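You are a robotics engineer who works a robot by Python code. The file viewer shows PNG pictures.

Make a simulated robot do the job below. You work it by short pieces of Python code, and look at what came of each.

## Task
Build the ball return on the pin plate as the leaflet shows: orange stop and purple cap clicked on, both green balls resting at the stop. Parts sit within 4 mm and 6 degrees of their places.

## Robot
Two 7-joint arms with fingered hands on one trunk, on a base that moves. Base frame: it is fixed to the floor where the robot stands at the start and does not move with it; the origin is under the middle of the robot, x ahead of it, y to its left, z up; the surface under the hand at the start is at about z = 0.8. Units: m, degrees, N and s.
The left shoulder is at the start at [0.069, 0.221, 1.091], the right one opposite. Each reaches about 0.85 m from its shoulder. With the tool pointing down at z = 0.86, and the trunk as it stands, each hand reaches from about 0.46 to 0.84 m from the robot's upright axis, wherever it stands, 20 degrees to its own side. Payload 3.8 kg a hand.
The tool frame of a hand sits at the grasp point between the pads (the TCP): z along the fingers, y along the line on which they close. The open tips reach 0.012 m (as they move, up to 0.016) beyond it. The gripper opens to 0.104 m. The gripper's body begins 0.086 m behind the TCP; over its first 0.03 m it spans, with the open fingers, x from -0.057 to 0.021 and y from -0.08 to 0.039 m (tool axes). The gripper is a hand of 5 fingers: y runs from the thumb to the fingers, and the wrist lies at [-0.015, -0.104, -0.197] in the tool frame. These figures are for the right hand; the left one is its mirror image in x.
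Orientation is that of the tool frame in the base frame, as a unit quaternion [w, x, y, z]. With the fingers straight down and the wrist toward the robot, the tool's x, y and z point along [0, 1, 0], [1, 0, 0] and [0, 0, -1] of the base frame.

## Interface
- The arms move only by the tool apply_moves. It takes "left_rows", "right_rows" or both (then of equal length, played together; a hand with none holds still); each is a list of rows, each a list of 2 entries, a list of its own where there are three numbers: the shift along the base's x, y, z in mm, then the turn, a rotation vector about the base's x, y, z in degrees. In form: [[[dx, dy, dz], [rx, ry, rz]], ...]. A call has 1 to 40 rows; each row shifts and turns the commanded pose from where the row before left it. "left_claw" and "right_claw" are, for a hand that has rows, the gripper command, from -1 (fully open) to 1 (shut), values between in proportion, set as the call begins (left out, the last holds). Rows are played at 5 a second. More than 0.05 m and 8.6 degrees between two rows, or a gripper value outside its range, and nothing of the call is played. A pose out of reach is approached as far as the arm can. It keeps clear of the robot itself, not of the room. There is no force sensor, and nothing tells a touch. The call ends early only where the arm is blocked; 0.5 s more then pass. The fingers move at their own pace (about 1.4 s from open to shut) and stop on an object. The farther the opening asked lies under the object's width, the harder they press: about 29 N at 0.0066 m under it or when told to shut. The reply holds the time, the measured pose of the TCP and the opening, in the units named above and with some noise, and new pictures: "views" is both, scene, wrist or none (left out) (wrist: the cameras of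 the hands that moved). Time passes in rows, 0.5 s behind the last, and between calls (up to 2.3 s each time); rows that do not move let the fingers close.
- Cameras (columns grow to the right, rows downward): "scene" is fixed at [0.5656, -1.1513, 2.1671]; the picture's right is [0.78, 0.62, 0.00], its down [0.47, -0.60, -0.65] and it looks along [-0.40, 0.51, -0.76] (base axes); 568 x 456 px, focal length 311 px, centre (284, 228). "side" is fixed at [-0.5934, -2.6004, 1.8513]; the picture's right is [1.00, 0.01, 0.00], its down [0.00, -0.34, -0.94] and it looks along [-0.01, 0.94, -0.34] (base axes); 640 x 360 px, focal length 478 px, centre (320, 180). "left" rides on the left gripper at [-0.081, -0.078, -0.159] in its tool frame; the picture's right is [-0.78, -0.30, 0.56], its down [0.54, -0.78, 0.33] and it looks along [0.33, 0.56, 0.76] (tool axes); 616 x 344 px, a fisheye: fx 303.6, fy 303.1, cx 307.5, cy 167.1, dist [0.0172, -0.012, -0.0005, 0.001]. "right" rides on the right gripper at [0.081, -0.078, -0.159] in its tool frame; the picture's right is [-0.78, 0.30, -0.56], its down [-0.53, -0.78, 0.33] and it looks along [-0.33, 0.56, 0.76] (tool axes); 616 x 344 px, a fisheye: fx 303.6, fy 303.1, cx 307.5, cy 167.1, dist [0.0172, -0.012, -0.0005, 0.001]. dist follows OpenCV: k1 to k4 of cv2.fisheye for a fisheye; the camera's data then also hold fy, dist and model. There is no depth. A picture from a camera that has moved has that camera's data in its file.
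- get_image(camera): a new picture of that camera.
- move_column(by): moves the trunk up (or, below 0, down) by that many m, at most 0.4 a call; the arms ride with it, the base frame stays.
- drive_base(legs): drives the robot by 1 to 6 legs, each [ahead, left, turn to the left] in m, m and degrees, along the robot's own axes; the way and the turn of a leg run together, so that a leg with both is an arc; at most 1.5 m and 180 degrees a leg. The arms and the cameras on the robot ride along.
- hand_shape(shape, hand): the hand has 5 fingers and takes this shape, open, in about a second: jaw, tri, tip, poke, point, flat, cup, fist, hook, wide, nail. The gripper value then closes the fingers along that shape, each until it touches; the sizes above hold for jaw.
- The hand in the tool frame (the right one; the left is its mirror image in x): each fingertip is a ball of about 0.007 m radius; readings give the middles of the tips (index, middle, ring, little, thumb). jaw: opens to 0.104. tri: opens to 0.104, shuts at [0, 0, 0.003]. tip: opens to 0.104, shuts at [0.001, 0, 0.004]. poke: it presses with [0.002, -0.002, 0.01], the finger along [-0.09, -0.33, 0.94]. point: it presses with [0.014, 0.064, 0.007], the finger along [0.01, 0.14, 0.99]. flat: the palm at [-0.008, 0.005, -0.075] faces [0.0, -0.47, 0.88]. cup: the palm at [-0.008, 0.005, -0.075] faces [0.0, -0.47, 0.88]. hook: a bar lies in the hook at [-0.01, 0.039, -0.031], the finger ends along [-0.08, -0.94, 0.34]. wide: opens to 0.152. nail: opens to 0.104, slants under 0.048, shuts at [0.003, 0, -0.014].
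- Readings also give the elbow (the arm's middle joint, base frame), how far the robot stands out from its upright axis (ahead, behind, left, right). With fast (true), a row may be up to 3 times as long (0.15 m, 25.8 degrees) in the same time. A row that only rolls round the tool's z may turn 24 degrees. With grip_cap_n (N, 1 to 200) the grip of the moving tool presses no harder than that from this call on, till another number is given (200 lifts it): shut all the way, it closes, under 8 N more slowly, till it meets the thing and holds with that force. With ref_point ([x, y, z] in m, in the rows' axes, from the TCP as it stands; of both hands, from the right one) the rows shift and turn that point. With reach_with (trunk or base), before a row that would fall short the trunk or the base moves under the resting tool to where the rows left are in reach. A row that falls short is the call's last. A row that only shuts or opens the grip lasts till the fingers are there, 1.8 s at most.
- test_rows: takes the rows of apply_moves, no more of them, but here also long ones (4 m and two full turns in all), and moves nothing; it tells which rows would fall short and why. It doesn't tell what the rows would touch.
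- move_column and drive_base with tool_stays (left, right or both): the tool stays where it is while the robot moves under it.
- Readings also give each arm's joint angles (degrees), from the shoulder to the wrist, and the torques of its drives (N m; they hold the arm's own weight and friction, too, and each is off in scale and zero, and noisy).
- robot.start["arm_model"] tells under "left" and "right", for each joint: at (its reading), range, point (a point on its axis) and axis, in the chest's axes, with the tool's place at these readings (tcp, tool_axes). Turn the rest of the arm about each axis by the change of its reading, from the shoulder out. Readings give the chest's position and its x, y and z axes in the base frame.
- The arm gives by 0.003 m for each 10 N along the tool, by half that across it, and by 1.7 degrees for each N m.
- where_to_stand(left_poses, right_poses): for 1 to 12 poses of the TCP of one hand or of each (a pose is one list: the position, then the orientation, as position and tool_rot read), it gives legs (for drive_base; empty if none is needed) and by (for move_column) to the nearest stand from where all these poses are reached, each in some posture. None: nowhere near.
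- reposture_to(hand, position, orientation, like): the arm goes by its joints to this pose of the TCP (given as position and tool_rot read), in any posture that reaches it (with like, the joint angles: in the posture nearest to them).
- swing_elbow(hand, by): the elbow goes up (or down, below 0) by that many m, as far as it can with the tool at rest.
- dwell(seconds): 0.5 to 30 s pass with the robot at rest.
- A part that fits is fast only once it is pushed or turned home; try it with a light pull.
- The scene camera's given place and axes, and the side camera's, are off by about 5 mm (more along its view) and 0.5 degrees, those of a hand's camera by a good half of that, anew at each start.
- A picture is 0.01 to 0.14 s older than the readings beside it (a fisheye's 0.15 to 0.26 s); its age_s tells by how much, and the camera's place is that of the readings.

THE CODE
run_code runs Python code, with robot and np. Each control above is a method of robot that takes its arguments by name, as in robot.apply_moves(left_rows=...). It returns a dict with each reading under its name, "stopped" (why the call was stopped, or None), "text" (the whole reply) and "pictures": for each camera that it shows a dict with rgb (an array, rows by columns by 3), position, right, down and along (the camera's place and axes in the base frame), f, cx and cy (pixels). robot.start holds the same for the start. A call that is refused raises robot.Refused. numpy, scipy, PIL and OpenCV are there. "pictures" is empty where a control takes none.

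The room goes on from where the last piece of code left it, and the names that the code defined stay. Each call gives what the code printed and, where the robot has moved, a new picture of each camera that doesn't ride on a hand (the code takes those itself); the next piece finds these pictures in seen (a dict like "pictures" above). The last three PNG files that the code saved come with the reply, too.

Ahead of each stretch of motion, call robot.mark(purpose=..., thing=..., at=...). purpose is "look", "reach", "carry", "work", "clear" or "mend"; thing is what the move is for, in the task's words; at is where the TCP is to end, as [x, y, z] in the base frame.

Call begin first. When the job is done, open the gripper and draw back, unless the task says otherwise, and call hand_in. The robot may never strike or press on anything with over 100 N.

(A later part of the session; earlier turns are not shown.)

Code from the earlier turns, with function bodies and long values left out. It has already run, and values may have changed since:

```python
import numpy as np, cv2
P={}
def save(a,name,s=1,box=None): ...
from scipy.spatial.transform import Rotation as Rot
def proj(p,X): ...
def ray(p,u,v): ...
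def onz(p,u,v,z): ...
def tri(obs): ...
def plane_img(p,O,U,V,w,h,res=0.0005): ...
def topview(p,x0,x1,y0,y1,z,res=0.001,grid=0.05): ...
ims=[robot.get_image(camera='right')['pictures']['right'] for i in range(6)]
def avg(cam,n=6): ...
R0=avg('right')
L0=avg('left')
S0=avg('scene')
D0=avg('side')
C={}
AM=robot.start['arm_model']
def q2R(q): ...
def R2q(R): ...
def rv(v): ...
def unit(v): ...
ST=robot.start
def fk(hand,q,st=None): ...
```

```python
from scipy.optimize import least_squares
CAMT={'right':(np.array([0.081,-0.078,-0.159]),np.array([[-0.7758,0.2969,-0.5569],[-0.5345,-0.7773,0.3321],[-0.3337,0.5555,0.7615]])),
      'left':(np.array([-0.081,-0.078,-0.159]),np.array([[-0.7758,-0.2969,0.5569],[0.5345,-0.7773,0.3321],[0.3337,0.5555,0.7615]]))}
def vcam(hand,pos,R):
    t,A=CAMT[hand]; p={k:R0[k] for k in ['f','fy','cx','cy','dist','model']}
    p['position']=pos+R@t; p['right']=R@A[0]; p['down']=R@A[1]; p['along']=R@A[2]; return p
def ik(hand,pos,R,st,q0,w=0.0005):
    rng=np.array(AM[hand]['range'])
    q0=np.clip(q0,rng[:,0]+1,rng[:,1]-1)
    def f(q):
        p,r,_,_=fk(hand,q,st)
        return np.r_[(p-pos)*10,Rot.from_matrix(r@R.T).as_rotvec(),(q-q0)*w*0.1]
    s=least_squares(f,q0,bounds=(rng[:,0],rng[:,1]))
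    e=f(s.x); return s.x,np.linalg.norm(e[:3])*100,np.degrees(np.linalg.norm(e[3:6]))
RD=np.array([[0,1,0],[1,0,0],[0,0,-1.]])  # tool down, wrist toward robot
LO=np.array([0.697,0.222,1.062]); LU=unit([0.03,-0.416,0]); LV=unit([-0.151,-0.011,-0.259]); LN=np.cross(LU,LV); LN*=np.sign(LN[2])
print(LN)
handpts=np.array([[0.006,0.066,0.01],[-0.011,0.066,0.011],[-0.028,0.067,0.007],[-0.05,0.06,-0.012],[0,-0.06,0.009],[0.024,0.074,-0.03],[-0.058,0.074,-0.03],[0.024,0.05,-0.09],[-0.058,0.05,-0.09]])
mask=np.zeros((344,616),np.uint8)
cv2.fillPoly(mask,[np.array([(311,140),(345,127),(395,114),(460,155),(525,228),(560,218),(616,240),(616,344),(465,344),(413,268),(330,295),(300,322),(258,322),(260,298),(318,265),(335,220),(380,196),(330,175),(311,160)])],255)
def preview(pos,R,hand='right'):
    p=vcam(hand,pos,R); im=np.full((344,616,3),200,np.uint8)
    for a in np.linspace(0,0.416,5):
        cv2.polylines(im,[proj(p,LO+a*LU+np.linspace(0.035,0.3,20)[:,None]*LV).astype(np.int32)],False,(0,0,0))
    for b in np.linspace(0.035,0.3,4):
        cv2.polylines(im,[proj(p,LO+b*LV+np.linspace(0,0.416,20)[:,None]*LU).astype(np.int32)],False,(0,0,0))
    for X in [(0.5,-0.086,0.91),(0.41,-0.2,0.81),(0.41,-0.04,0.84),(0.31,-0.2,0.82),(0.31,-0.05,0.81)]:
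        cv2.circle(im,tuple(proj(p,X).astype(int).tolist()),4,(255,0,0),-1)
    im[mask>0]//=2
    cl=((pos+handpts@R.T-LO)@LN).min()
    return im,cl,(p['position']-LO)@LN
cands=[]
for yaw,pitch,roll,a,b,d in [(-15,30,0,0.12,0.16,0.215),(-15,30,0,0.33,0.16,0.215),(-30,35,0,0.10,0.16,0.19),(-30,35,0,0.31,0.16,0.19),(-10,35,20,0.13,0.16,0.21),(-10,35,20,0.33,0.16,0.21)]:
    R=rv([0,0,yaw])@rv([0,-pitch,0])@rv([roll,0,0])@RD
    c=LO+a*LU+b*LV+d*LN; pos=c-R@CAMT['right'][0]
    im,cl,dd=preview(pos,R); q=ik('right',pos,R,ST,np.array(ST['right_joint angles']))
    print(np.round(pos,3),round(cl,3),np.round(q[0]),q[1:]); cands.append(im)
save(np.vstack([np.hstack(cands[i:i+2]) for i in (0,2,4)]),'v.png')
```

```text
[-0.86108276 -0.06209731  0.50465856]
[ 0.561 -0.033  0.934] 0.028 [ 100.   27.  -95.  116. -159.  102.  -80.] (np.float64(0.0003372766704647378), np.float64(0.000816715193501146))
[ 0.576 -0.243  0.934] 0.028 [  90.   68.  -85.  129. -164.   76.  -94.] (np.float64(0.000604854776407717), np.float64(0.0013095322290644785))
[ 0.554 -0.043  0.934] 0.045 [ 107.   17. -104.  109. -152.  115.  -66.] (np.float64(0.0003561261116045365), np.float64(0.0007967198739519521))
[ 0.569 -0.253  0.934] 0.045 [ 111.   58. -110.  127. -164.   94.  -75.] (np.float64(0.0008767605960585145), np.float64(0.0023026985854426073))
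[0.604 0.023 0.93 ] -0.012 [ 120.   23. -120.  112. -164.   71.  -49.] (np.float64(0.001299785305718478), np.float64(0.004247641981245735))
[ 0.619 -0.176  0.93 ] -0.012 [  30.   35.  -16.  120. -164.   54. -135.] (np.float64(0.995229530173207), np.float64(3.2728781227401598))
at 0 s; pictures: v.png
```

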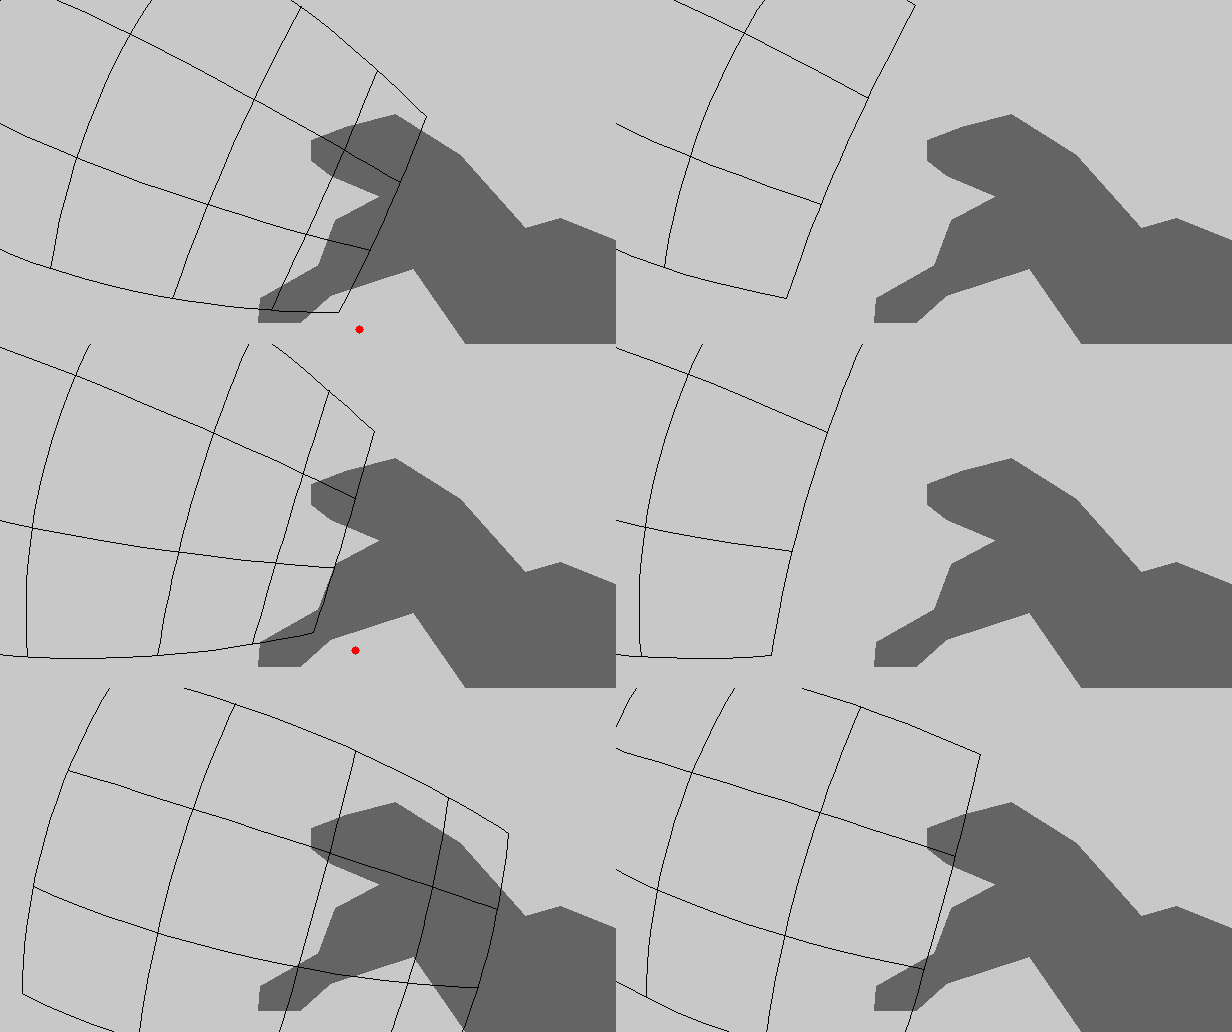

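```python
from scipy.spatial.transform import Slerp
S=dict(robot.start)
def upd(r):
    global S
    for k,v in r.items():
        if k not in('pictures',): S[k]=v
    return r
def cur(h): return np.array(S[h+'_position'],float),q2R(S[h+'_tool_rot'])
CMD={h:cur(h) for h in ['left','right']}
def mkrows(start,wps,step=0.035,ang=7.0,n=None,blend=0.03):
    """smooth rows through waypoints [(pos,R),..]; corners rounded; eased ends"""
    P=[np.array(start[0],float)]+[np.array(w[0],float) for w in wps]; Rs=[start[1]]+[w[1] for w in wps]
    T=[0]
    for i in range(1,len(P)):
        a=np.degrees(Rot.from_matrix(Rs[i]@Rs[i-1].T).magnitude())
        T.append(T[-1]+max(np.linalg.norm(P[i]-P[i-1])/step,a/ang,1e-3))
    T=np.array(T); sl=Slerp(T,Rot.from_matrix(np.array(Rs))); P=np.array(P)
    N=n or max(1,int(np.ceil(T[-1]+ (1.0 if T[-1]>1.5 else 0))))
    w=np.ones(N)
    if N>=3: w[0]=0.55; w[-1]=0.45
    ts=np.cumsum(w)/w.sum()*T[-1]; ts[-1]=T[-1]; ts=np.minimum(ts,T[-1])
    rows=[]; pp=P[0]; pr=Rs[0]
    for t in ts:
        p=np.array([np.interp(t,T,P[:,k]) for k in range(3)]); r=sl(t).as_matrix()
        rows.append([((p-pp)*1000).tolist(),np.degrees(Rot.from_matrix(r@pr.T).as_rotvec()).tolist()]); pp=p; pr=r
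    return rows
def show(h):
    p,R=cur(h); cp,cR=CMD[h]
    print(h,'t',S['t'],'pos',np.round(p,4),'err mm',np.round((p-cp)*1000,1),'rot err',np.round(np.degrees(Rot.from_matrix(R@cR.T).as_rotvec()),1),'w',S[h+'_grip_width'],'q',S[h+'_joint angles'],'elbow',S[h+'_elbow'],'tq',S[h+'_joint torques'],'stopped',S.get('stopped'))
def go(h,wps,claw=None,step=0.035,ang=7.0,n=None,pad=0,quiet=False,**kw):
    if isinstance(wps,tuple): wps=[wps]
    rows=mkrows(CMD[h],wps,step,ang,n)+[[[0,0,0],[0,0,0]]]*pad
    for i in range(0,len(rows),40):
        a={h+'_rows':rows[i:i+40]}
        if claw is not None: a[h+'_claw']=claw
        r=upd(robot.apply_moves(**a,**kw))
        if r['stopped']: break
    CMD[h]=(np.array(wps[-1][0],float),wps[-1][1])
    if r['stopped']:
        print('STOPPED',r['text']); CMD[h]=cur(h)
    if not quiet: show(h)
    return r
def test(h,wps,**kw):
    if isinstance(wps,tuple): wps=[wps]
    rows=mkrows(CMD[h],wps,**kw)
    r=robot.test_rows(**{h+'_rows':rows[:40]}); print(len(rows),r['text']); return r
Rl=rv([0,0,-14])@rv([0,-28,0])@RD
W=[]
for a in (0.085,0.26):
    c=LO+a*LU+0.125*LV+0.222*LN; pos=c-Rl@CAMT['right'][0]; W.append((pos,Rl))
    im,cl,dd=preview(pos,Rl); print(pos,cl,pos+Rl@[0,-0.06,0.009]); cands.append(im)
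save(np.hstack(cands[-2:]),'v.png')
r=test('right',W); print({k:v for k,v in r.items() if k!='text'})
```

```text
[0.56869512 0.00553772 0.96234945] 0.03153781778774234 [0.52139164 0.0173318  0.92623463]
[ 0.58128262 -0.16900899  0.96234945] 0.03153781778774235 [ 0.53397914 -0.15721491  0.92623463]
12 every row is in reach
right fingertips at the last pose, as now bent (base frame): [[0.634, -0.176, 0.988], [0.631, -0.193, 0.987], [0.626, -0.209, 0.991], [0.612, -0.221, 1.007], [0.532, -0.157, 0.933]]
{'stopped': None, 'every row is in reach': '', 'right fingertips at the last pose, as now bent (base frame)': [[0.634, -0.176, 0.988], [0.631, -0.193, 0.987], [0.626, -0.209, 0.991], [0.612, -0.221, 1.007], [0.532, -0.157, 0.933]], 'pictures': {}}
at 0 s; pictures: scene, side, v.png
```

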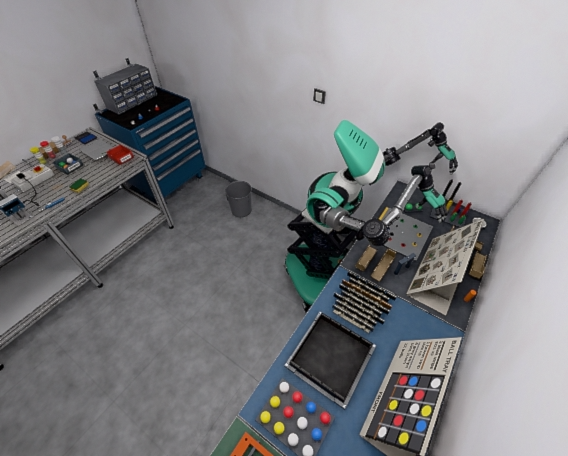

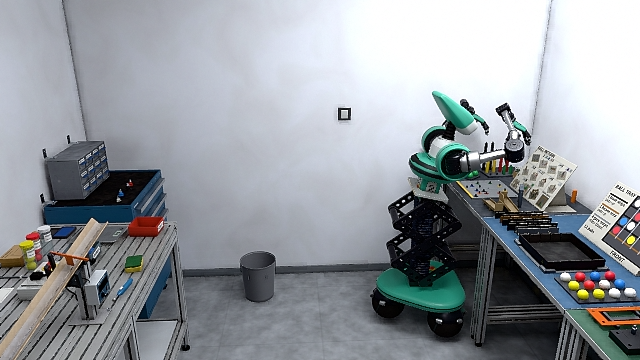

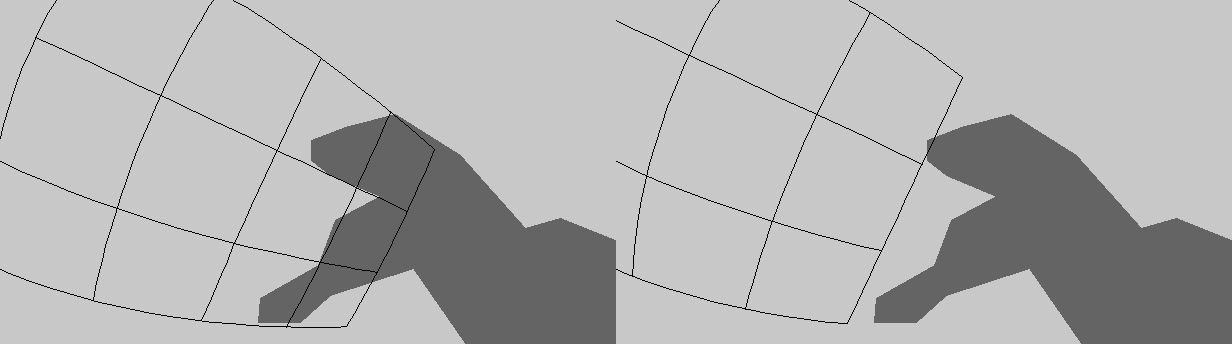

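```python
W=[(w[0]-0.02*LV,w[1]) for w in W]
PIC=[]
def snap(h,n=4,tag=''):
    p=avg(h,n); p['tcp']=cur(h)[0]; p['R']=cur(h)[1]; p['hand']=h; p['tag']=tag; p['t']=S['t']; p['tips']=np.array(S[h+'_fingertips']); p['base']=S['robot x, y, heading']; PIC.append(p); return p
robot.mark(purpose='look',thing='leaflet',at=W[0][0].tolist())
go('right',W[0])
A1=snap('right')
robot.mark(purpose='look',thing='leaflet',at=W[1][0].tolist())
go('right',W[1])
A2=snap('right')
save(plane_img(A1,LO-0.01*LU,LU,LV,0.32,0.31,0.00025),'a1.png')
save(plane_img(A2,LO+0.11*LU,LU,LV,0.32,0.31,0.00025),'a2.png')
save(np.vstack([A1['rgb'],A2['rgb']]),'raw.png',1.6)
```

```text
right t 1.9 pos [0.5785 0.0051 0.9822] err mm [-0.3 -1.2  2.6] rot err [ 0.1 -0.   0.1] w 0.1038 q [115.7, 18.8, -99.9, 107.6, -142.8, 95.7, -77.2] elbow [0.348, -0.2892, 1.155] tq [18.07, -0.34, 6.88, -1.69, -1.01, 0.58, -0.38] stopped None
right t 3.9 pos [ 0.5907 -0.1685  0.9787] err mm [-0.6 -0.2 -0.9] rot err [ 0.1 -0.   0.3] w 0.1038 q [118.3, 52.3, -104.5, 123.3, -148.1, 80.8, -86.8] elbow [0.2665, -0.4345, 1.1366] tq [14.99, -2.94, 6.58, -1.55, -1.06, 0.38, -0.32] stopped None
at 4 s; pictures: scene, side, a1.png, a2.png, raw.png
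```

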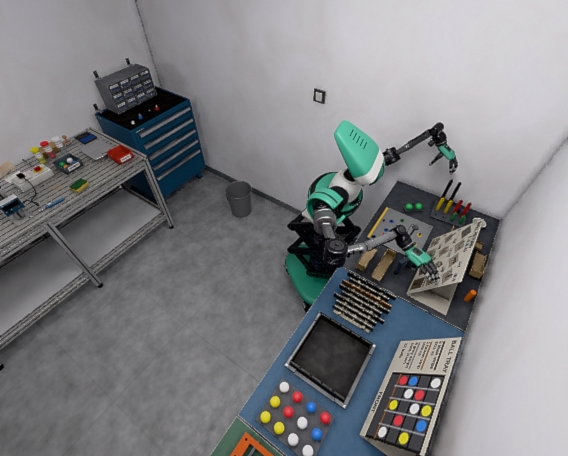

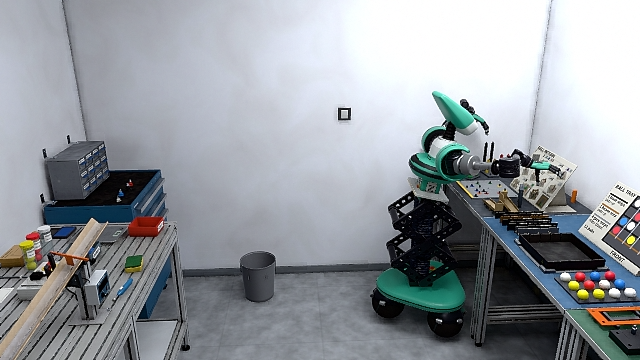

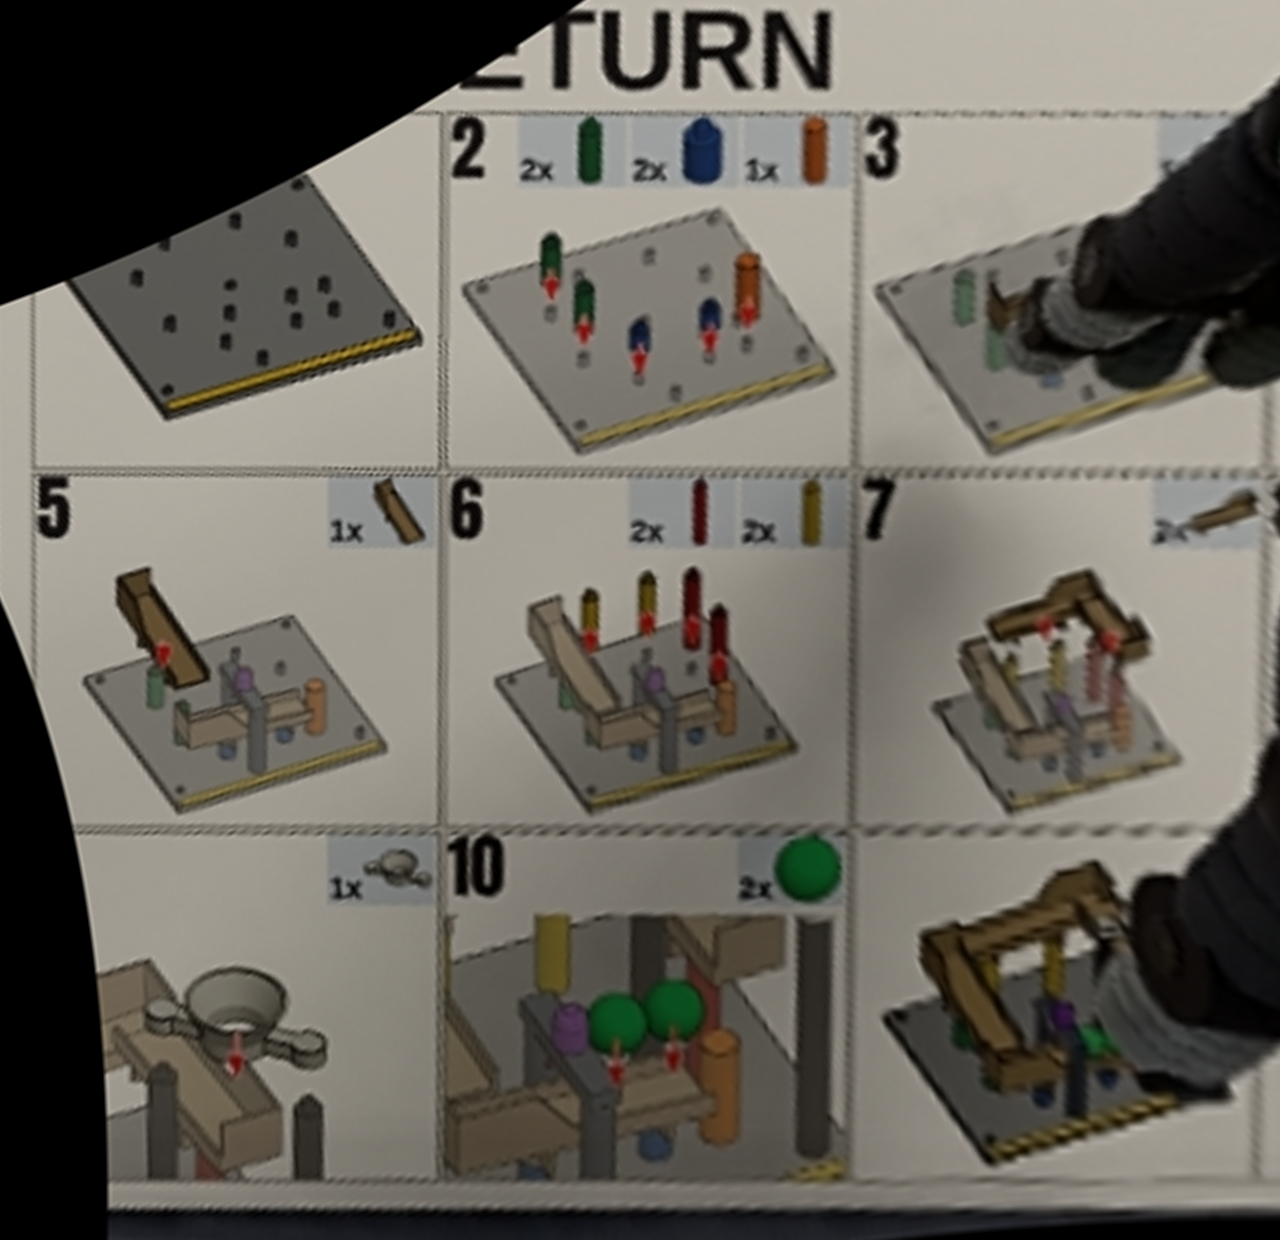

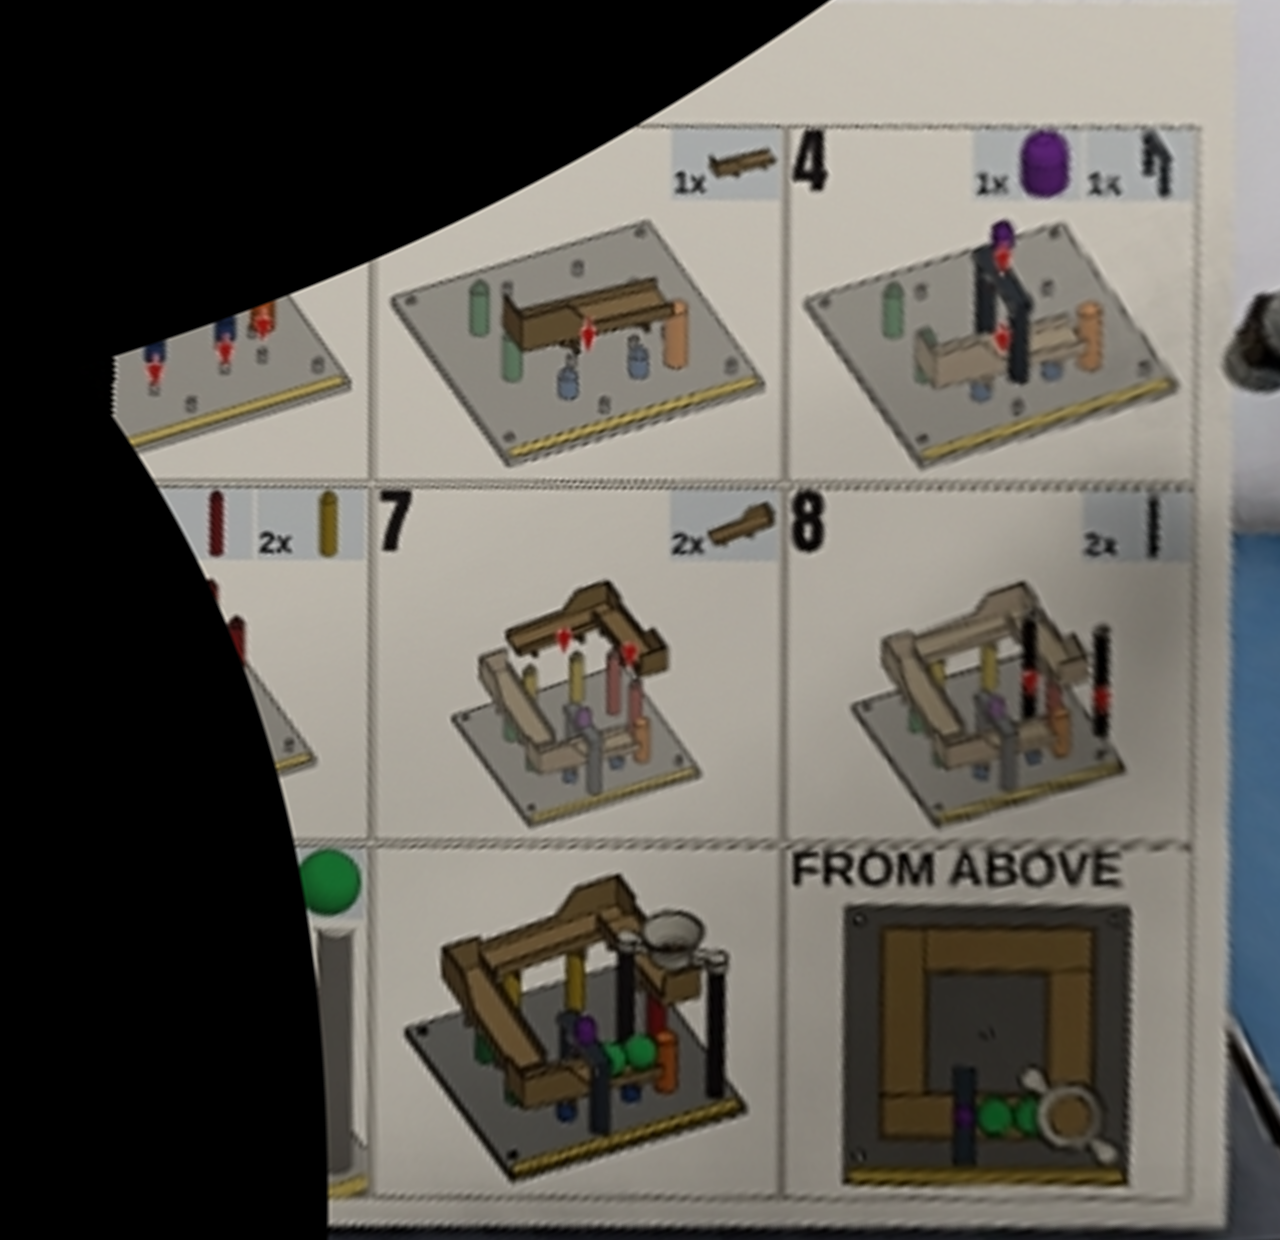

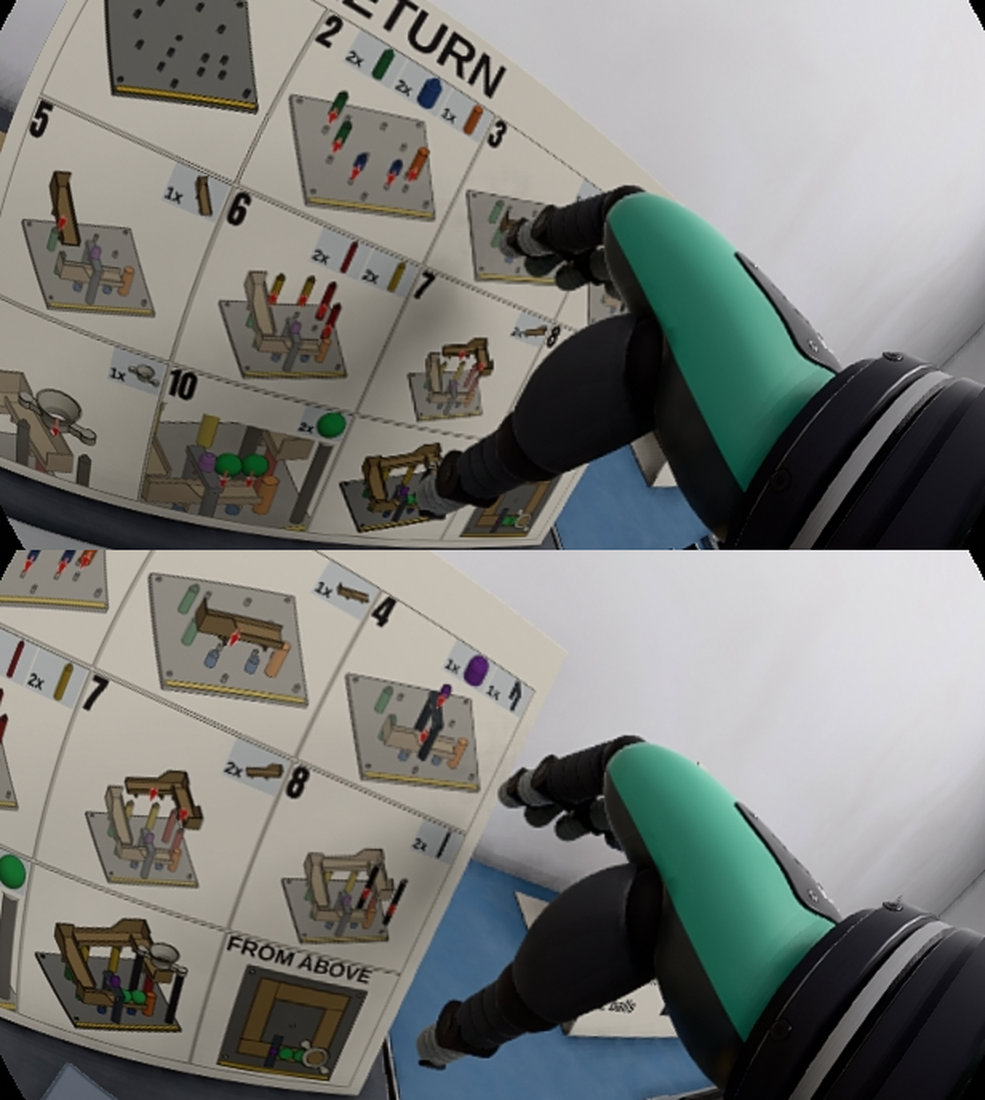

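```python
def panel(p,a,b,w=0.105,h=0.09,res=0.00016,g=1.35):
    im=plane_img(p,LO+a*LU+b*LV,LU,LV,w,h,res)
    return np.clip(im.astype(float)*g,0,255).astype(np.uint8)
save(np.vstack([np.hstack([panel(A2,0.203,0.03),panel(A2,0.203,0.12)]),np.hstack([panel(A2,0.203,0.21),panel(A2,0.305,0.21)])]),'a1.png')
save(np.vstack([np.hstack([panel(A1,0.0,0.118),panel(A1,0.1,0.118)]),np.hstack([panel(A1,0.0,0.206),panel(A1,0.1,0.206)])]),'a2.png')
S1=avg('scene',8); D1=avg('side',8)
save(np.clip(S1['rgb']*1.3,0,255).astype(np.uint8),'s.png',9,(350,200,495,310))
```

```text
at 4 s; pictures: a1.png, a2.png, s.png
```

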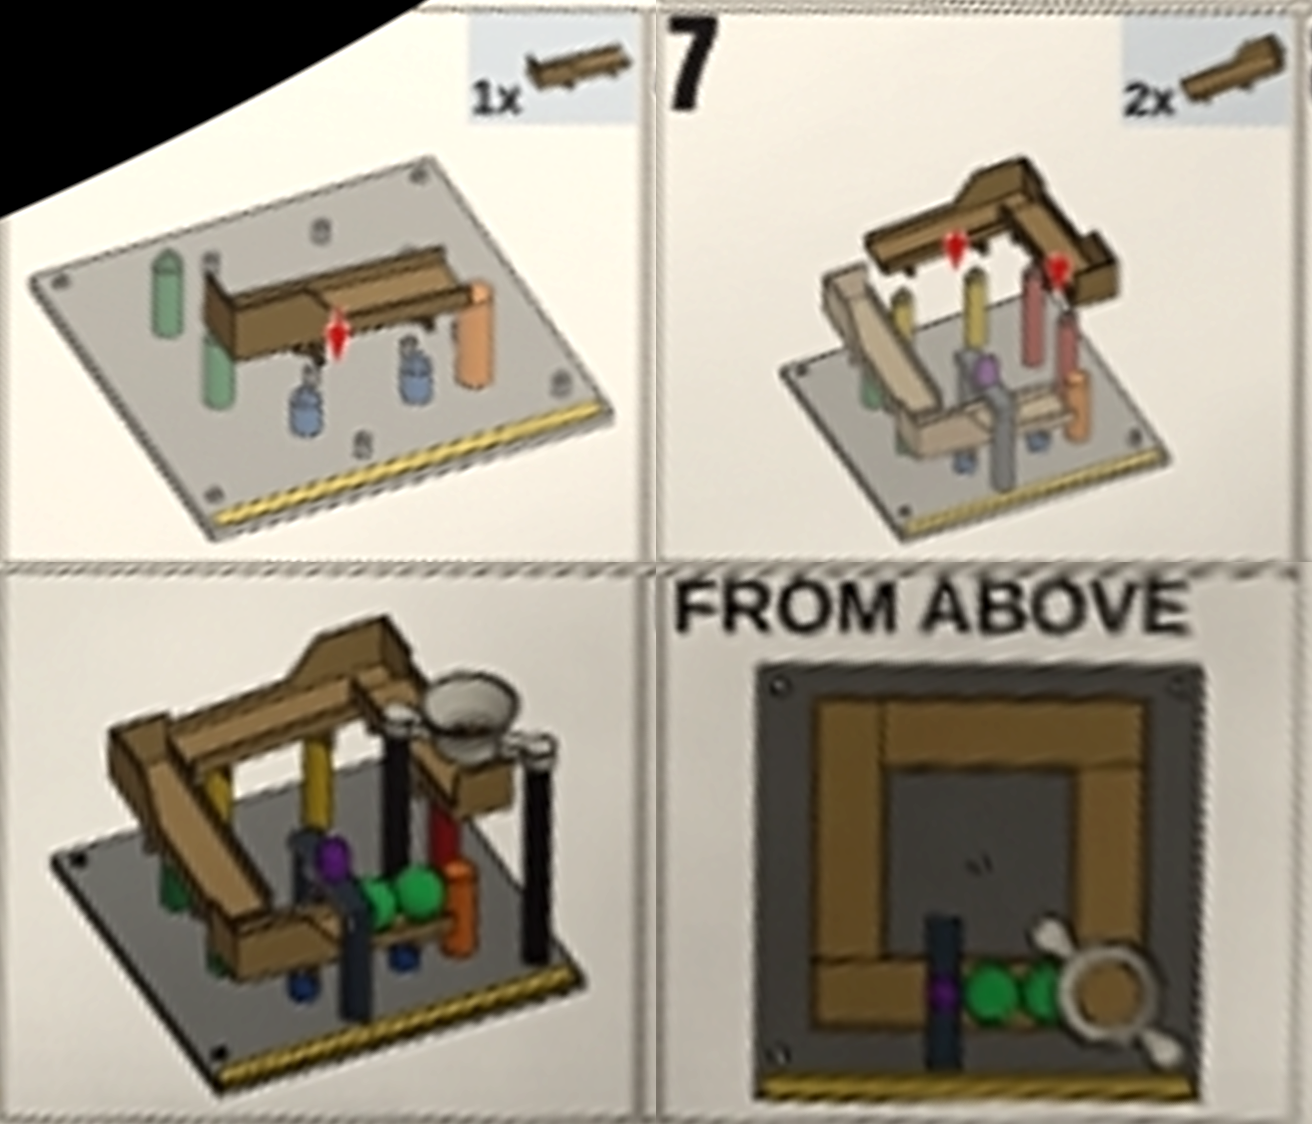

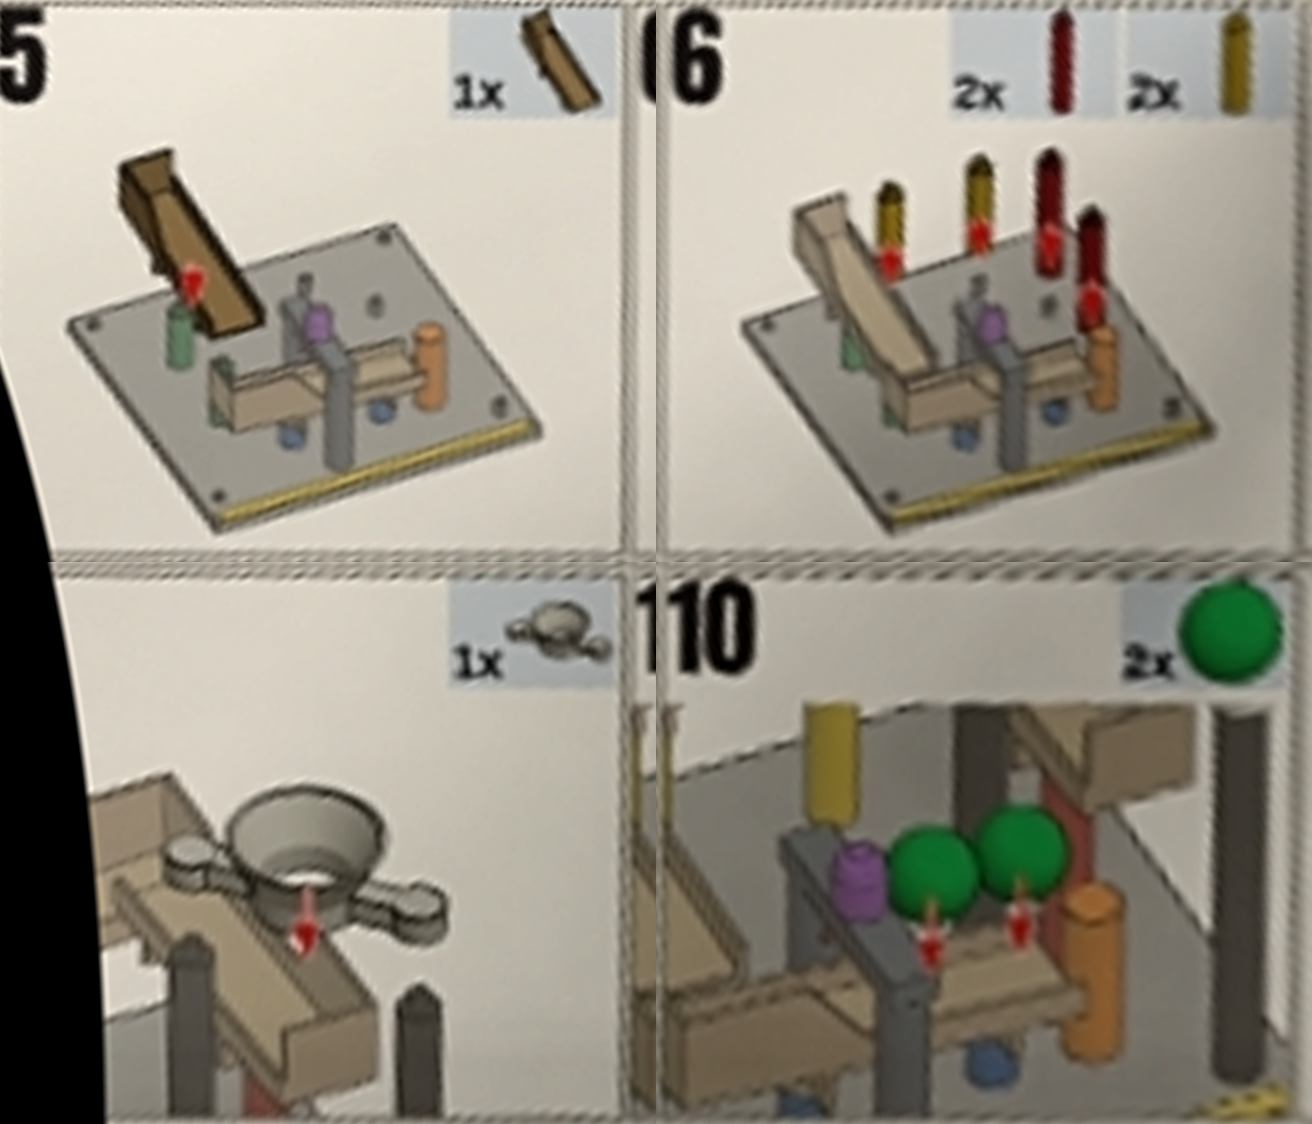

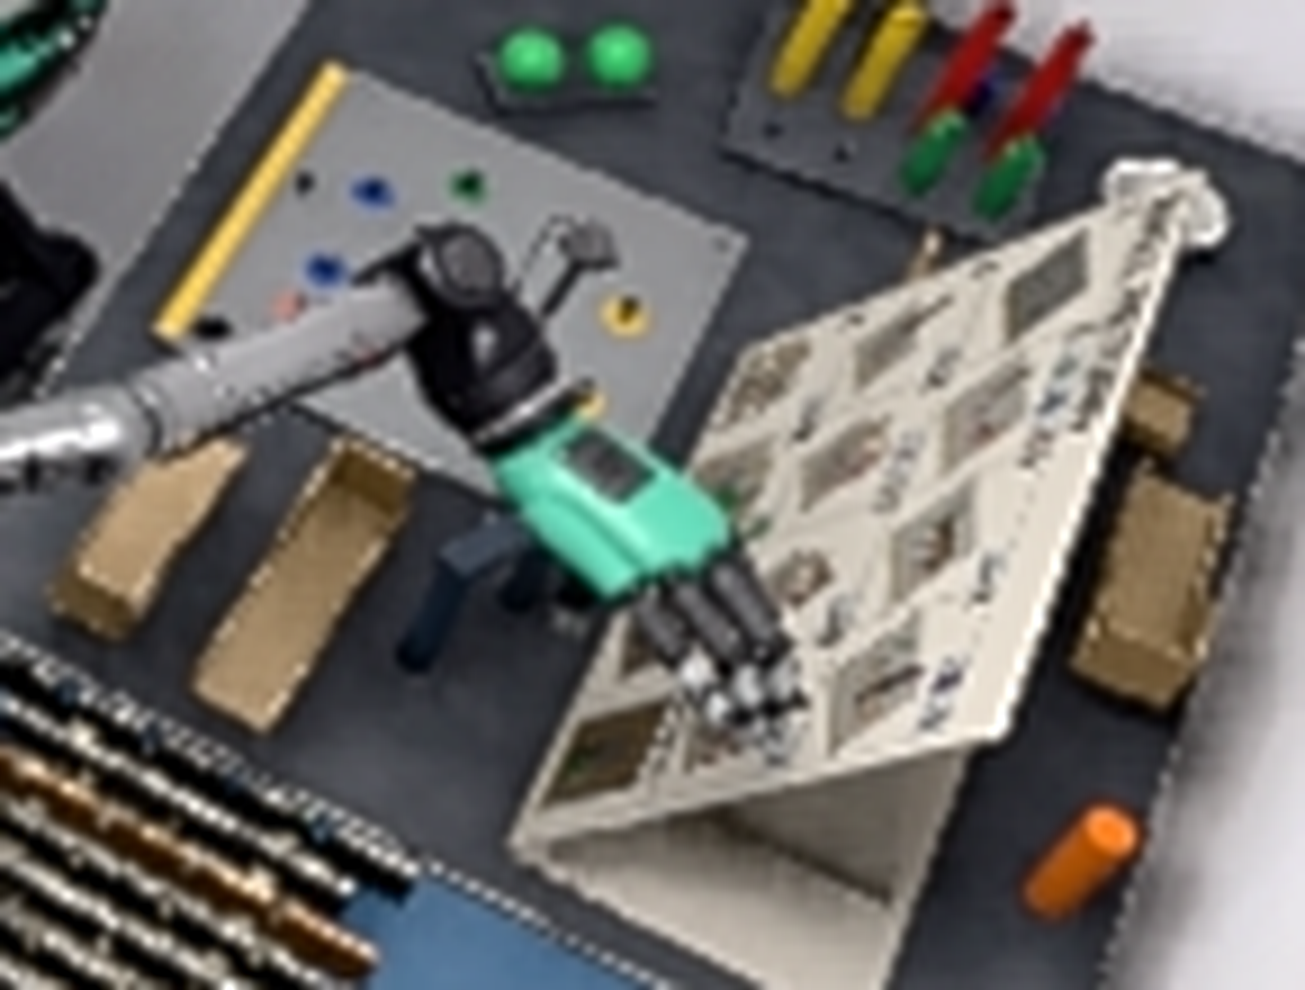

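```python
def gain(a,g=1.0,gam=1.0): return np.clip(255*((a/255.0)**gam)*g,0,255).astype(np.uint8)
save(S1['rgb'],'s.png',7,(430,100,568,260))
save(D1['rgb'],'d.png',4,(340,80,640,360))
# hand outline in the tool's y-z plane (x=0.01)
p=A2; R=p['R']; t=p['tcp']
im=plane_img(p,t+R@[0.012,-0.16,-0.22],R[:,1],R[:,2],0.26,0.25,0.00025)
im=gain(im,1.0,0.6).copy()
for y in np.arange(-0.16,0.1,0.02):
    cv2.putText(im,'%.2f'%y,(int((y+0.16)/0.00025)-14,12),0,0.4,(255,255,0),1)
    for z in np.arange(-0.22,0.03,0.02):
        cv2.drawMarker(im,(int((y+0.16)/0.00025),int((z+0.22)/0.00025)),(255,255,0),cv2.MARKER_CROSS,7,1)
        cv2.putText(im,'%.2f'%z,(2,int((z+0.22)/0.00025)+4),0,0.4,(255,255,0),1)
save(im,'h.png')
```

```text
at 4 s; pictures: s.png, d.png, h.png
```

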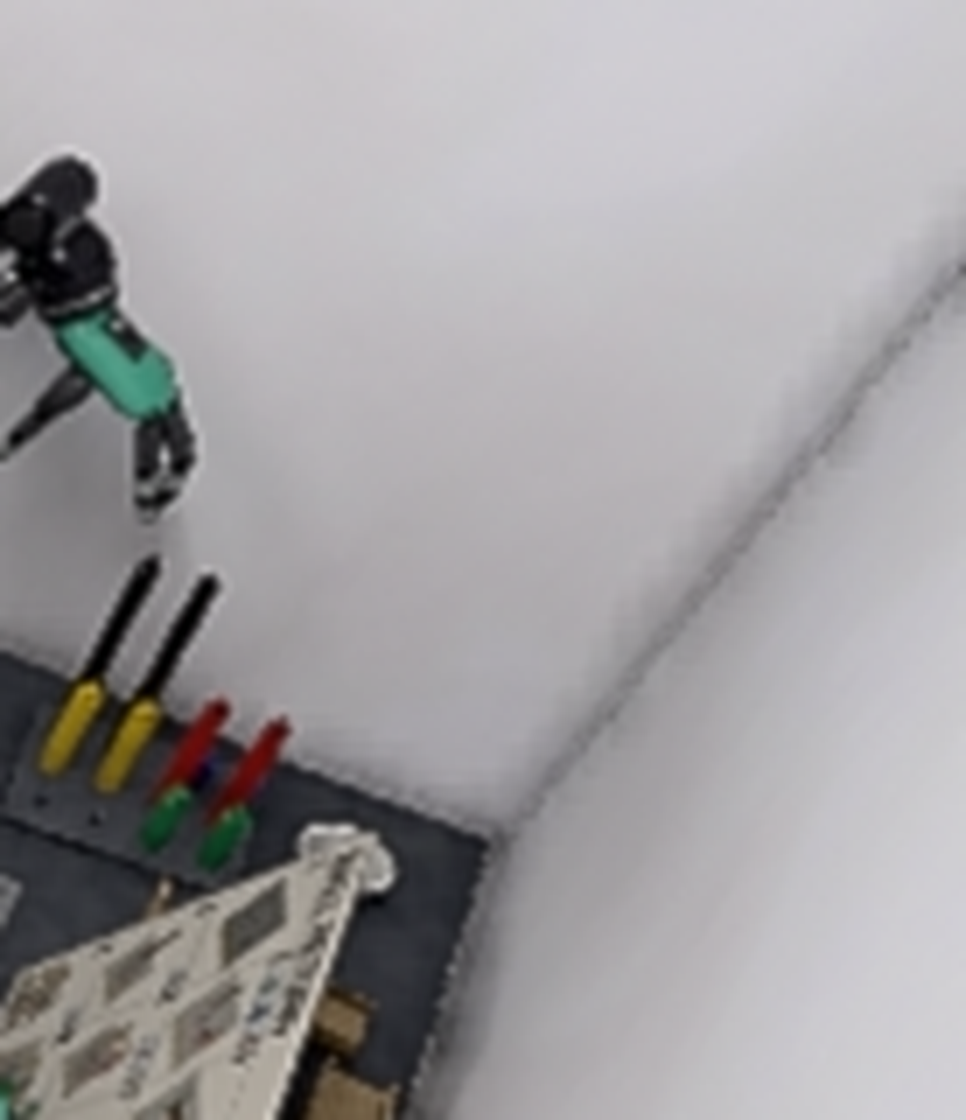

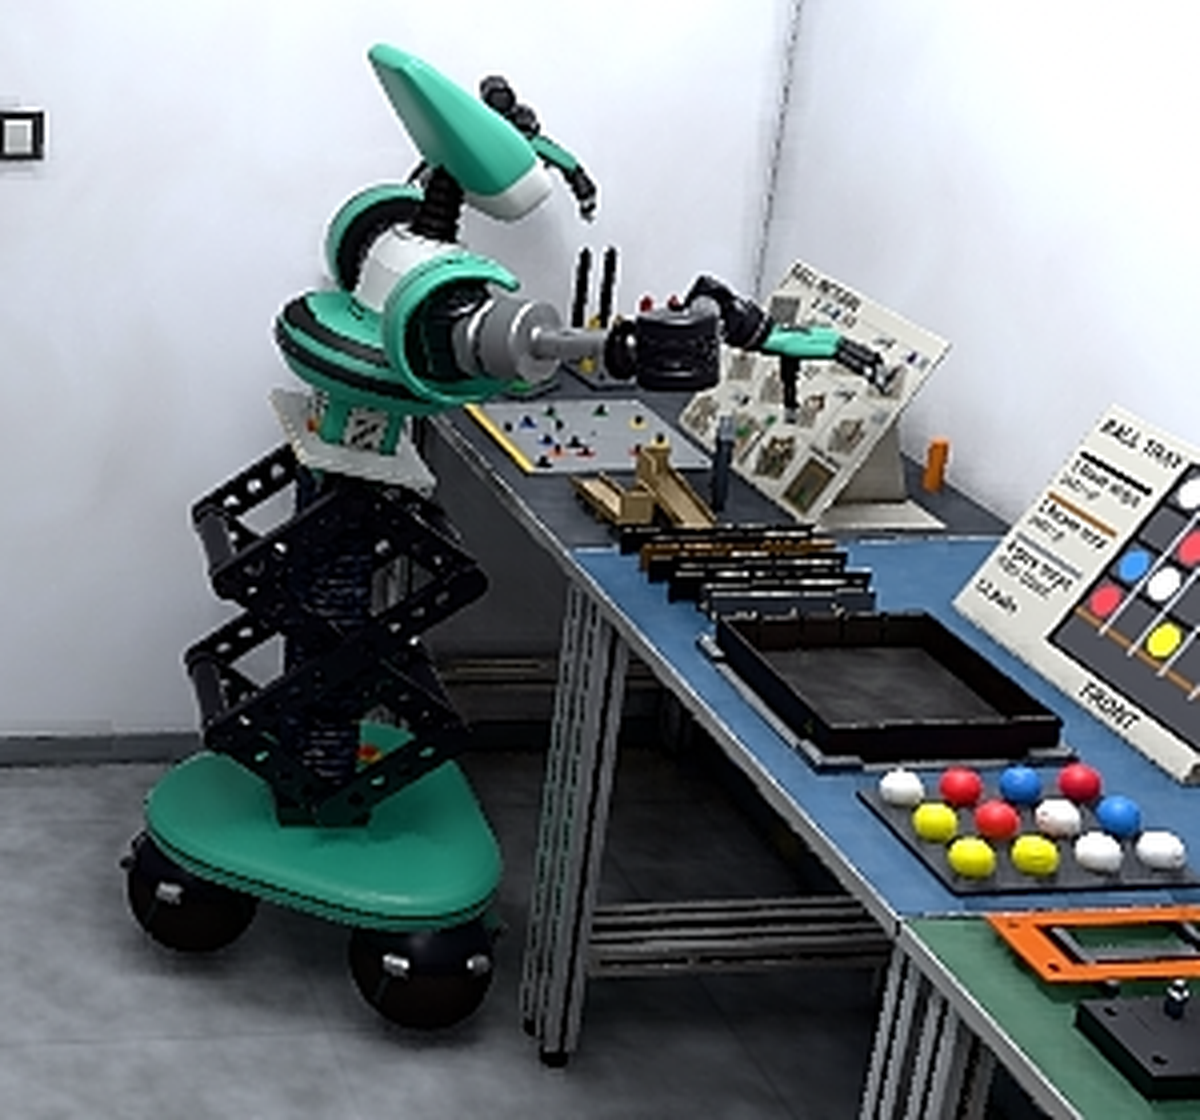

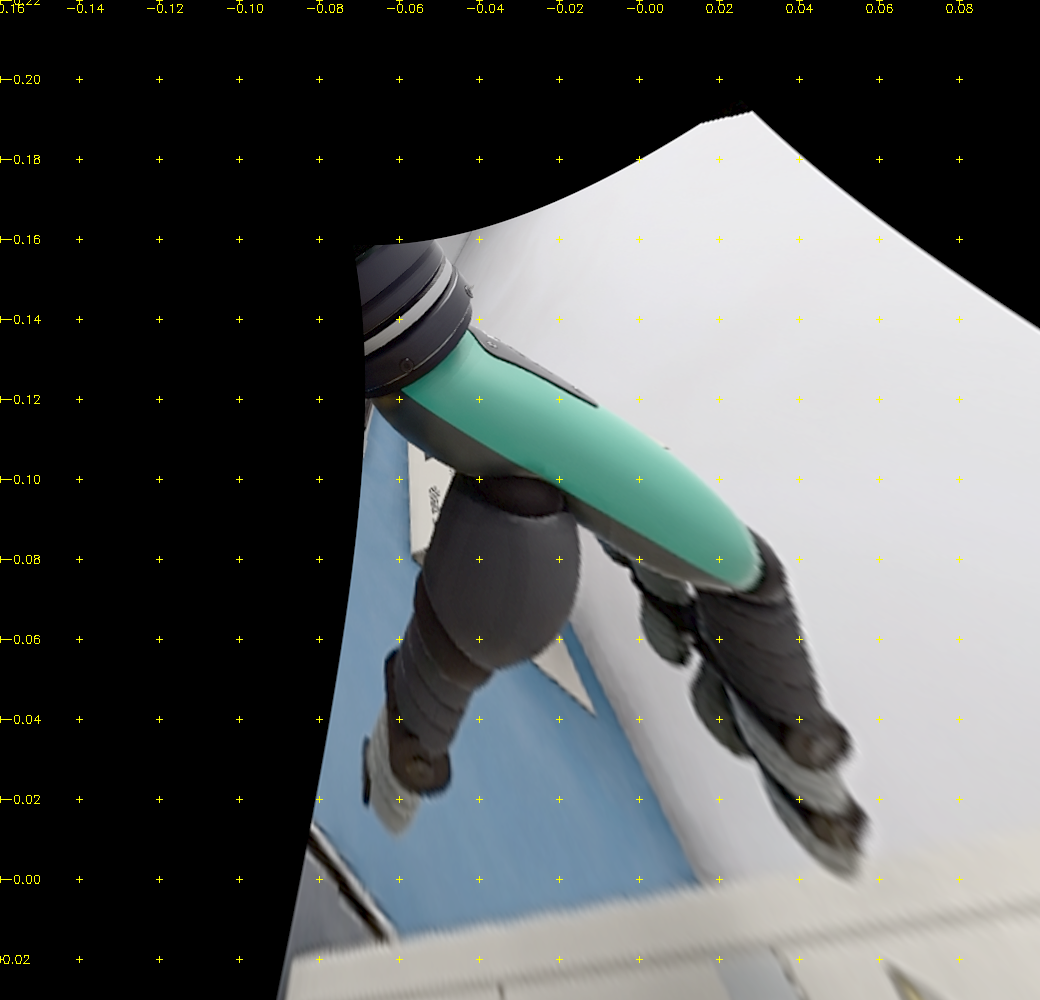

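```python
def vline(obs):
    A=[];b=[]
    for p,u,v in obs:
        d=ray(p,u,v); n=unit([-d[1],d[0]]); A.append(n); b.append(n@p['position'][:2])
    x=np.linalg.lstsq(np.array(A),np.array(b),rcond=None)[0]; return x,np.round(np.array(A)@x-b,4)
print('corner',vline([(S1,430+965/7,100+268/7),(S1,430+700/7,100+595/7),(D1,340+797/4,80),(D1,340+762/4,80+260/4),(L0,91,0),(L0,200,73)]))
print('bench corner',tri([(S1,430+490/7,100+846/7),(L0,270+15/5,578/5)]))
print('bench left edge',[np.round(onz(L0,u/2,v/2,0.8),3) for u,v in [(745,686),(690,540),(625,410)]])
print('bench back edge',[np.round(onz(L0,u/2,v/2,0.8),3) for u,v in [(600,185),(700,102),(790,28)]],[np.round(onz(R0,u/6,v/6,0.8),3) for u,v in [(625,0),(1030,243)]])
print('A2 back edge',[np.round(onz(A2,u/1.6,(v-550)/1.6,0.8),3) for u,v in [(478,858),(560,893)]])
print('wheels',[np.round(onz(D1,340+u/4,80+v/4,z),3) for u,v,z in [(422,1028,0),(190,950,0),(552,1065,0),(530,1032,0)]])
print('support',np.round(onz(D1,450+812/7,130+525/7,0.803),3),np.round(onz(S1,350+890/9,200+897/9,0.803),3),np.round(onz(S0,395+410/8,205+882/8,0.803),3))
print('ball tray sign',tri([(D1,340+1115/4,80+403/4),(S0,461,338)]),tri([(D1,340+953/4,80+605/4),(S0,402,342)]))
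for c in [('right',[0.8,-0.06,0.865],rv([0,0,80])@RD),('right',[0.818,-0.05,0.865],rv([0,20,0])@RD),('left',[0.8,0.2,0.83],rv([0,0,-90])@RD),('left',[0.3,0.1,0.84],RD),('right',[0.3,0.1,0.84],RD)]:
    r=robot.where_to_stand(**{c[0]+'_poses':[list(c[1])+R2q(c[2]).tolist()]}); print(c[0],c[1],r['text'])
save(gain(L0['rgb'],1,0.8),'l.png',4,(60,0,400,344))
```

```text
corner (array([0.82260804, 0.63988812]), array([-0.0043, -0.0058,  0.0023,  0.0107, -0.0008, -0.0035]))
bench corner (array([0.81065187, 0.62219604, 0.78386977]), [array([ 0.9, -0.5]), array([2.2, 0.7])])
bench left edge [array([0.299, 0.588, 0.8  ]), array([0.422, 0.588, 0.8  ]), array([0.552, 0.602, 0.8  ])]
bench back edge [array([0.804, 0.538, 0.8  ]), array([0.814, 0.397, 0.8  ]), array([0.828, 0.269, 0.8  ])] [array([0.811, 0.489, 0.8  ]), array([0.822, 0.299, 0.8  ])]
A2 back edge [array([ 0.873, -0.368,  0.8  ]), array([ 0.876, -0.515,  0.8  ])]
wheels [array([ 0.123, -0.235,  0.   ]), array([-0.199, -0.05 ,  0.   ]), array([ 0.292, -0.315,  0.   ]), array([ 0.281, -0.242, -0.   ])]
support [ 0.753 -0.111  0.803] [ 0.748 -0.104  0.803] [ 0.767 -0.191  0.803]
ball tray sign (array([ 0.80281642, -0.43282036,  1.06741518]), [array([-1. , -0.4]), array([0.6, 1.3])]) (array([ 0.66081746, -0.43487992,  0.79938091]), [array([-0.5, -0.2]), array([0.2, 0.6])])
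right [0.8, -0.06, 0.865] legs: [[0.0, 0.0, 60.0]]
by: 0.0
right [0.818, -0.05, 0.865] legs: [[0.0, 0.0, 60.0]]
by: 0.0
left [0.8, 0.2, 0.83] legs: None
by: None
left [0.3, 0.1, 0.84] legs: []
by: 0.1
right [0.3, 0.1, 0.84] legs: []
by: 0.0
at 4 s; pictures: scene, side, l.png
```

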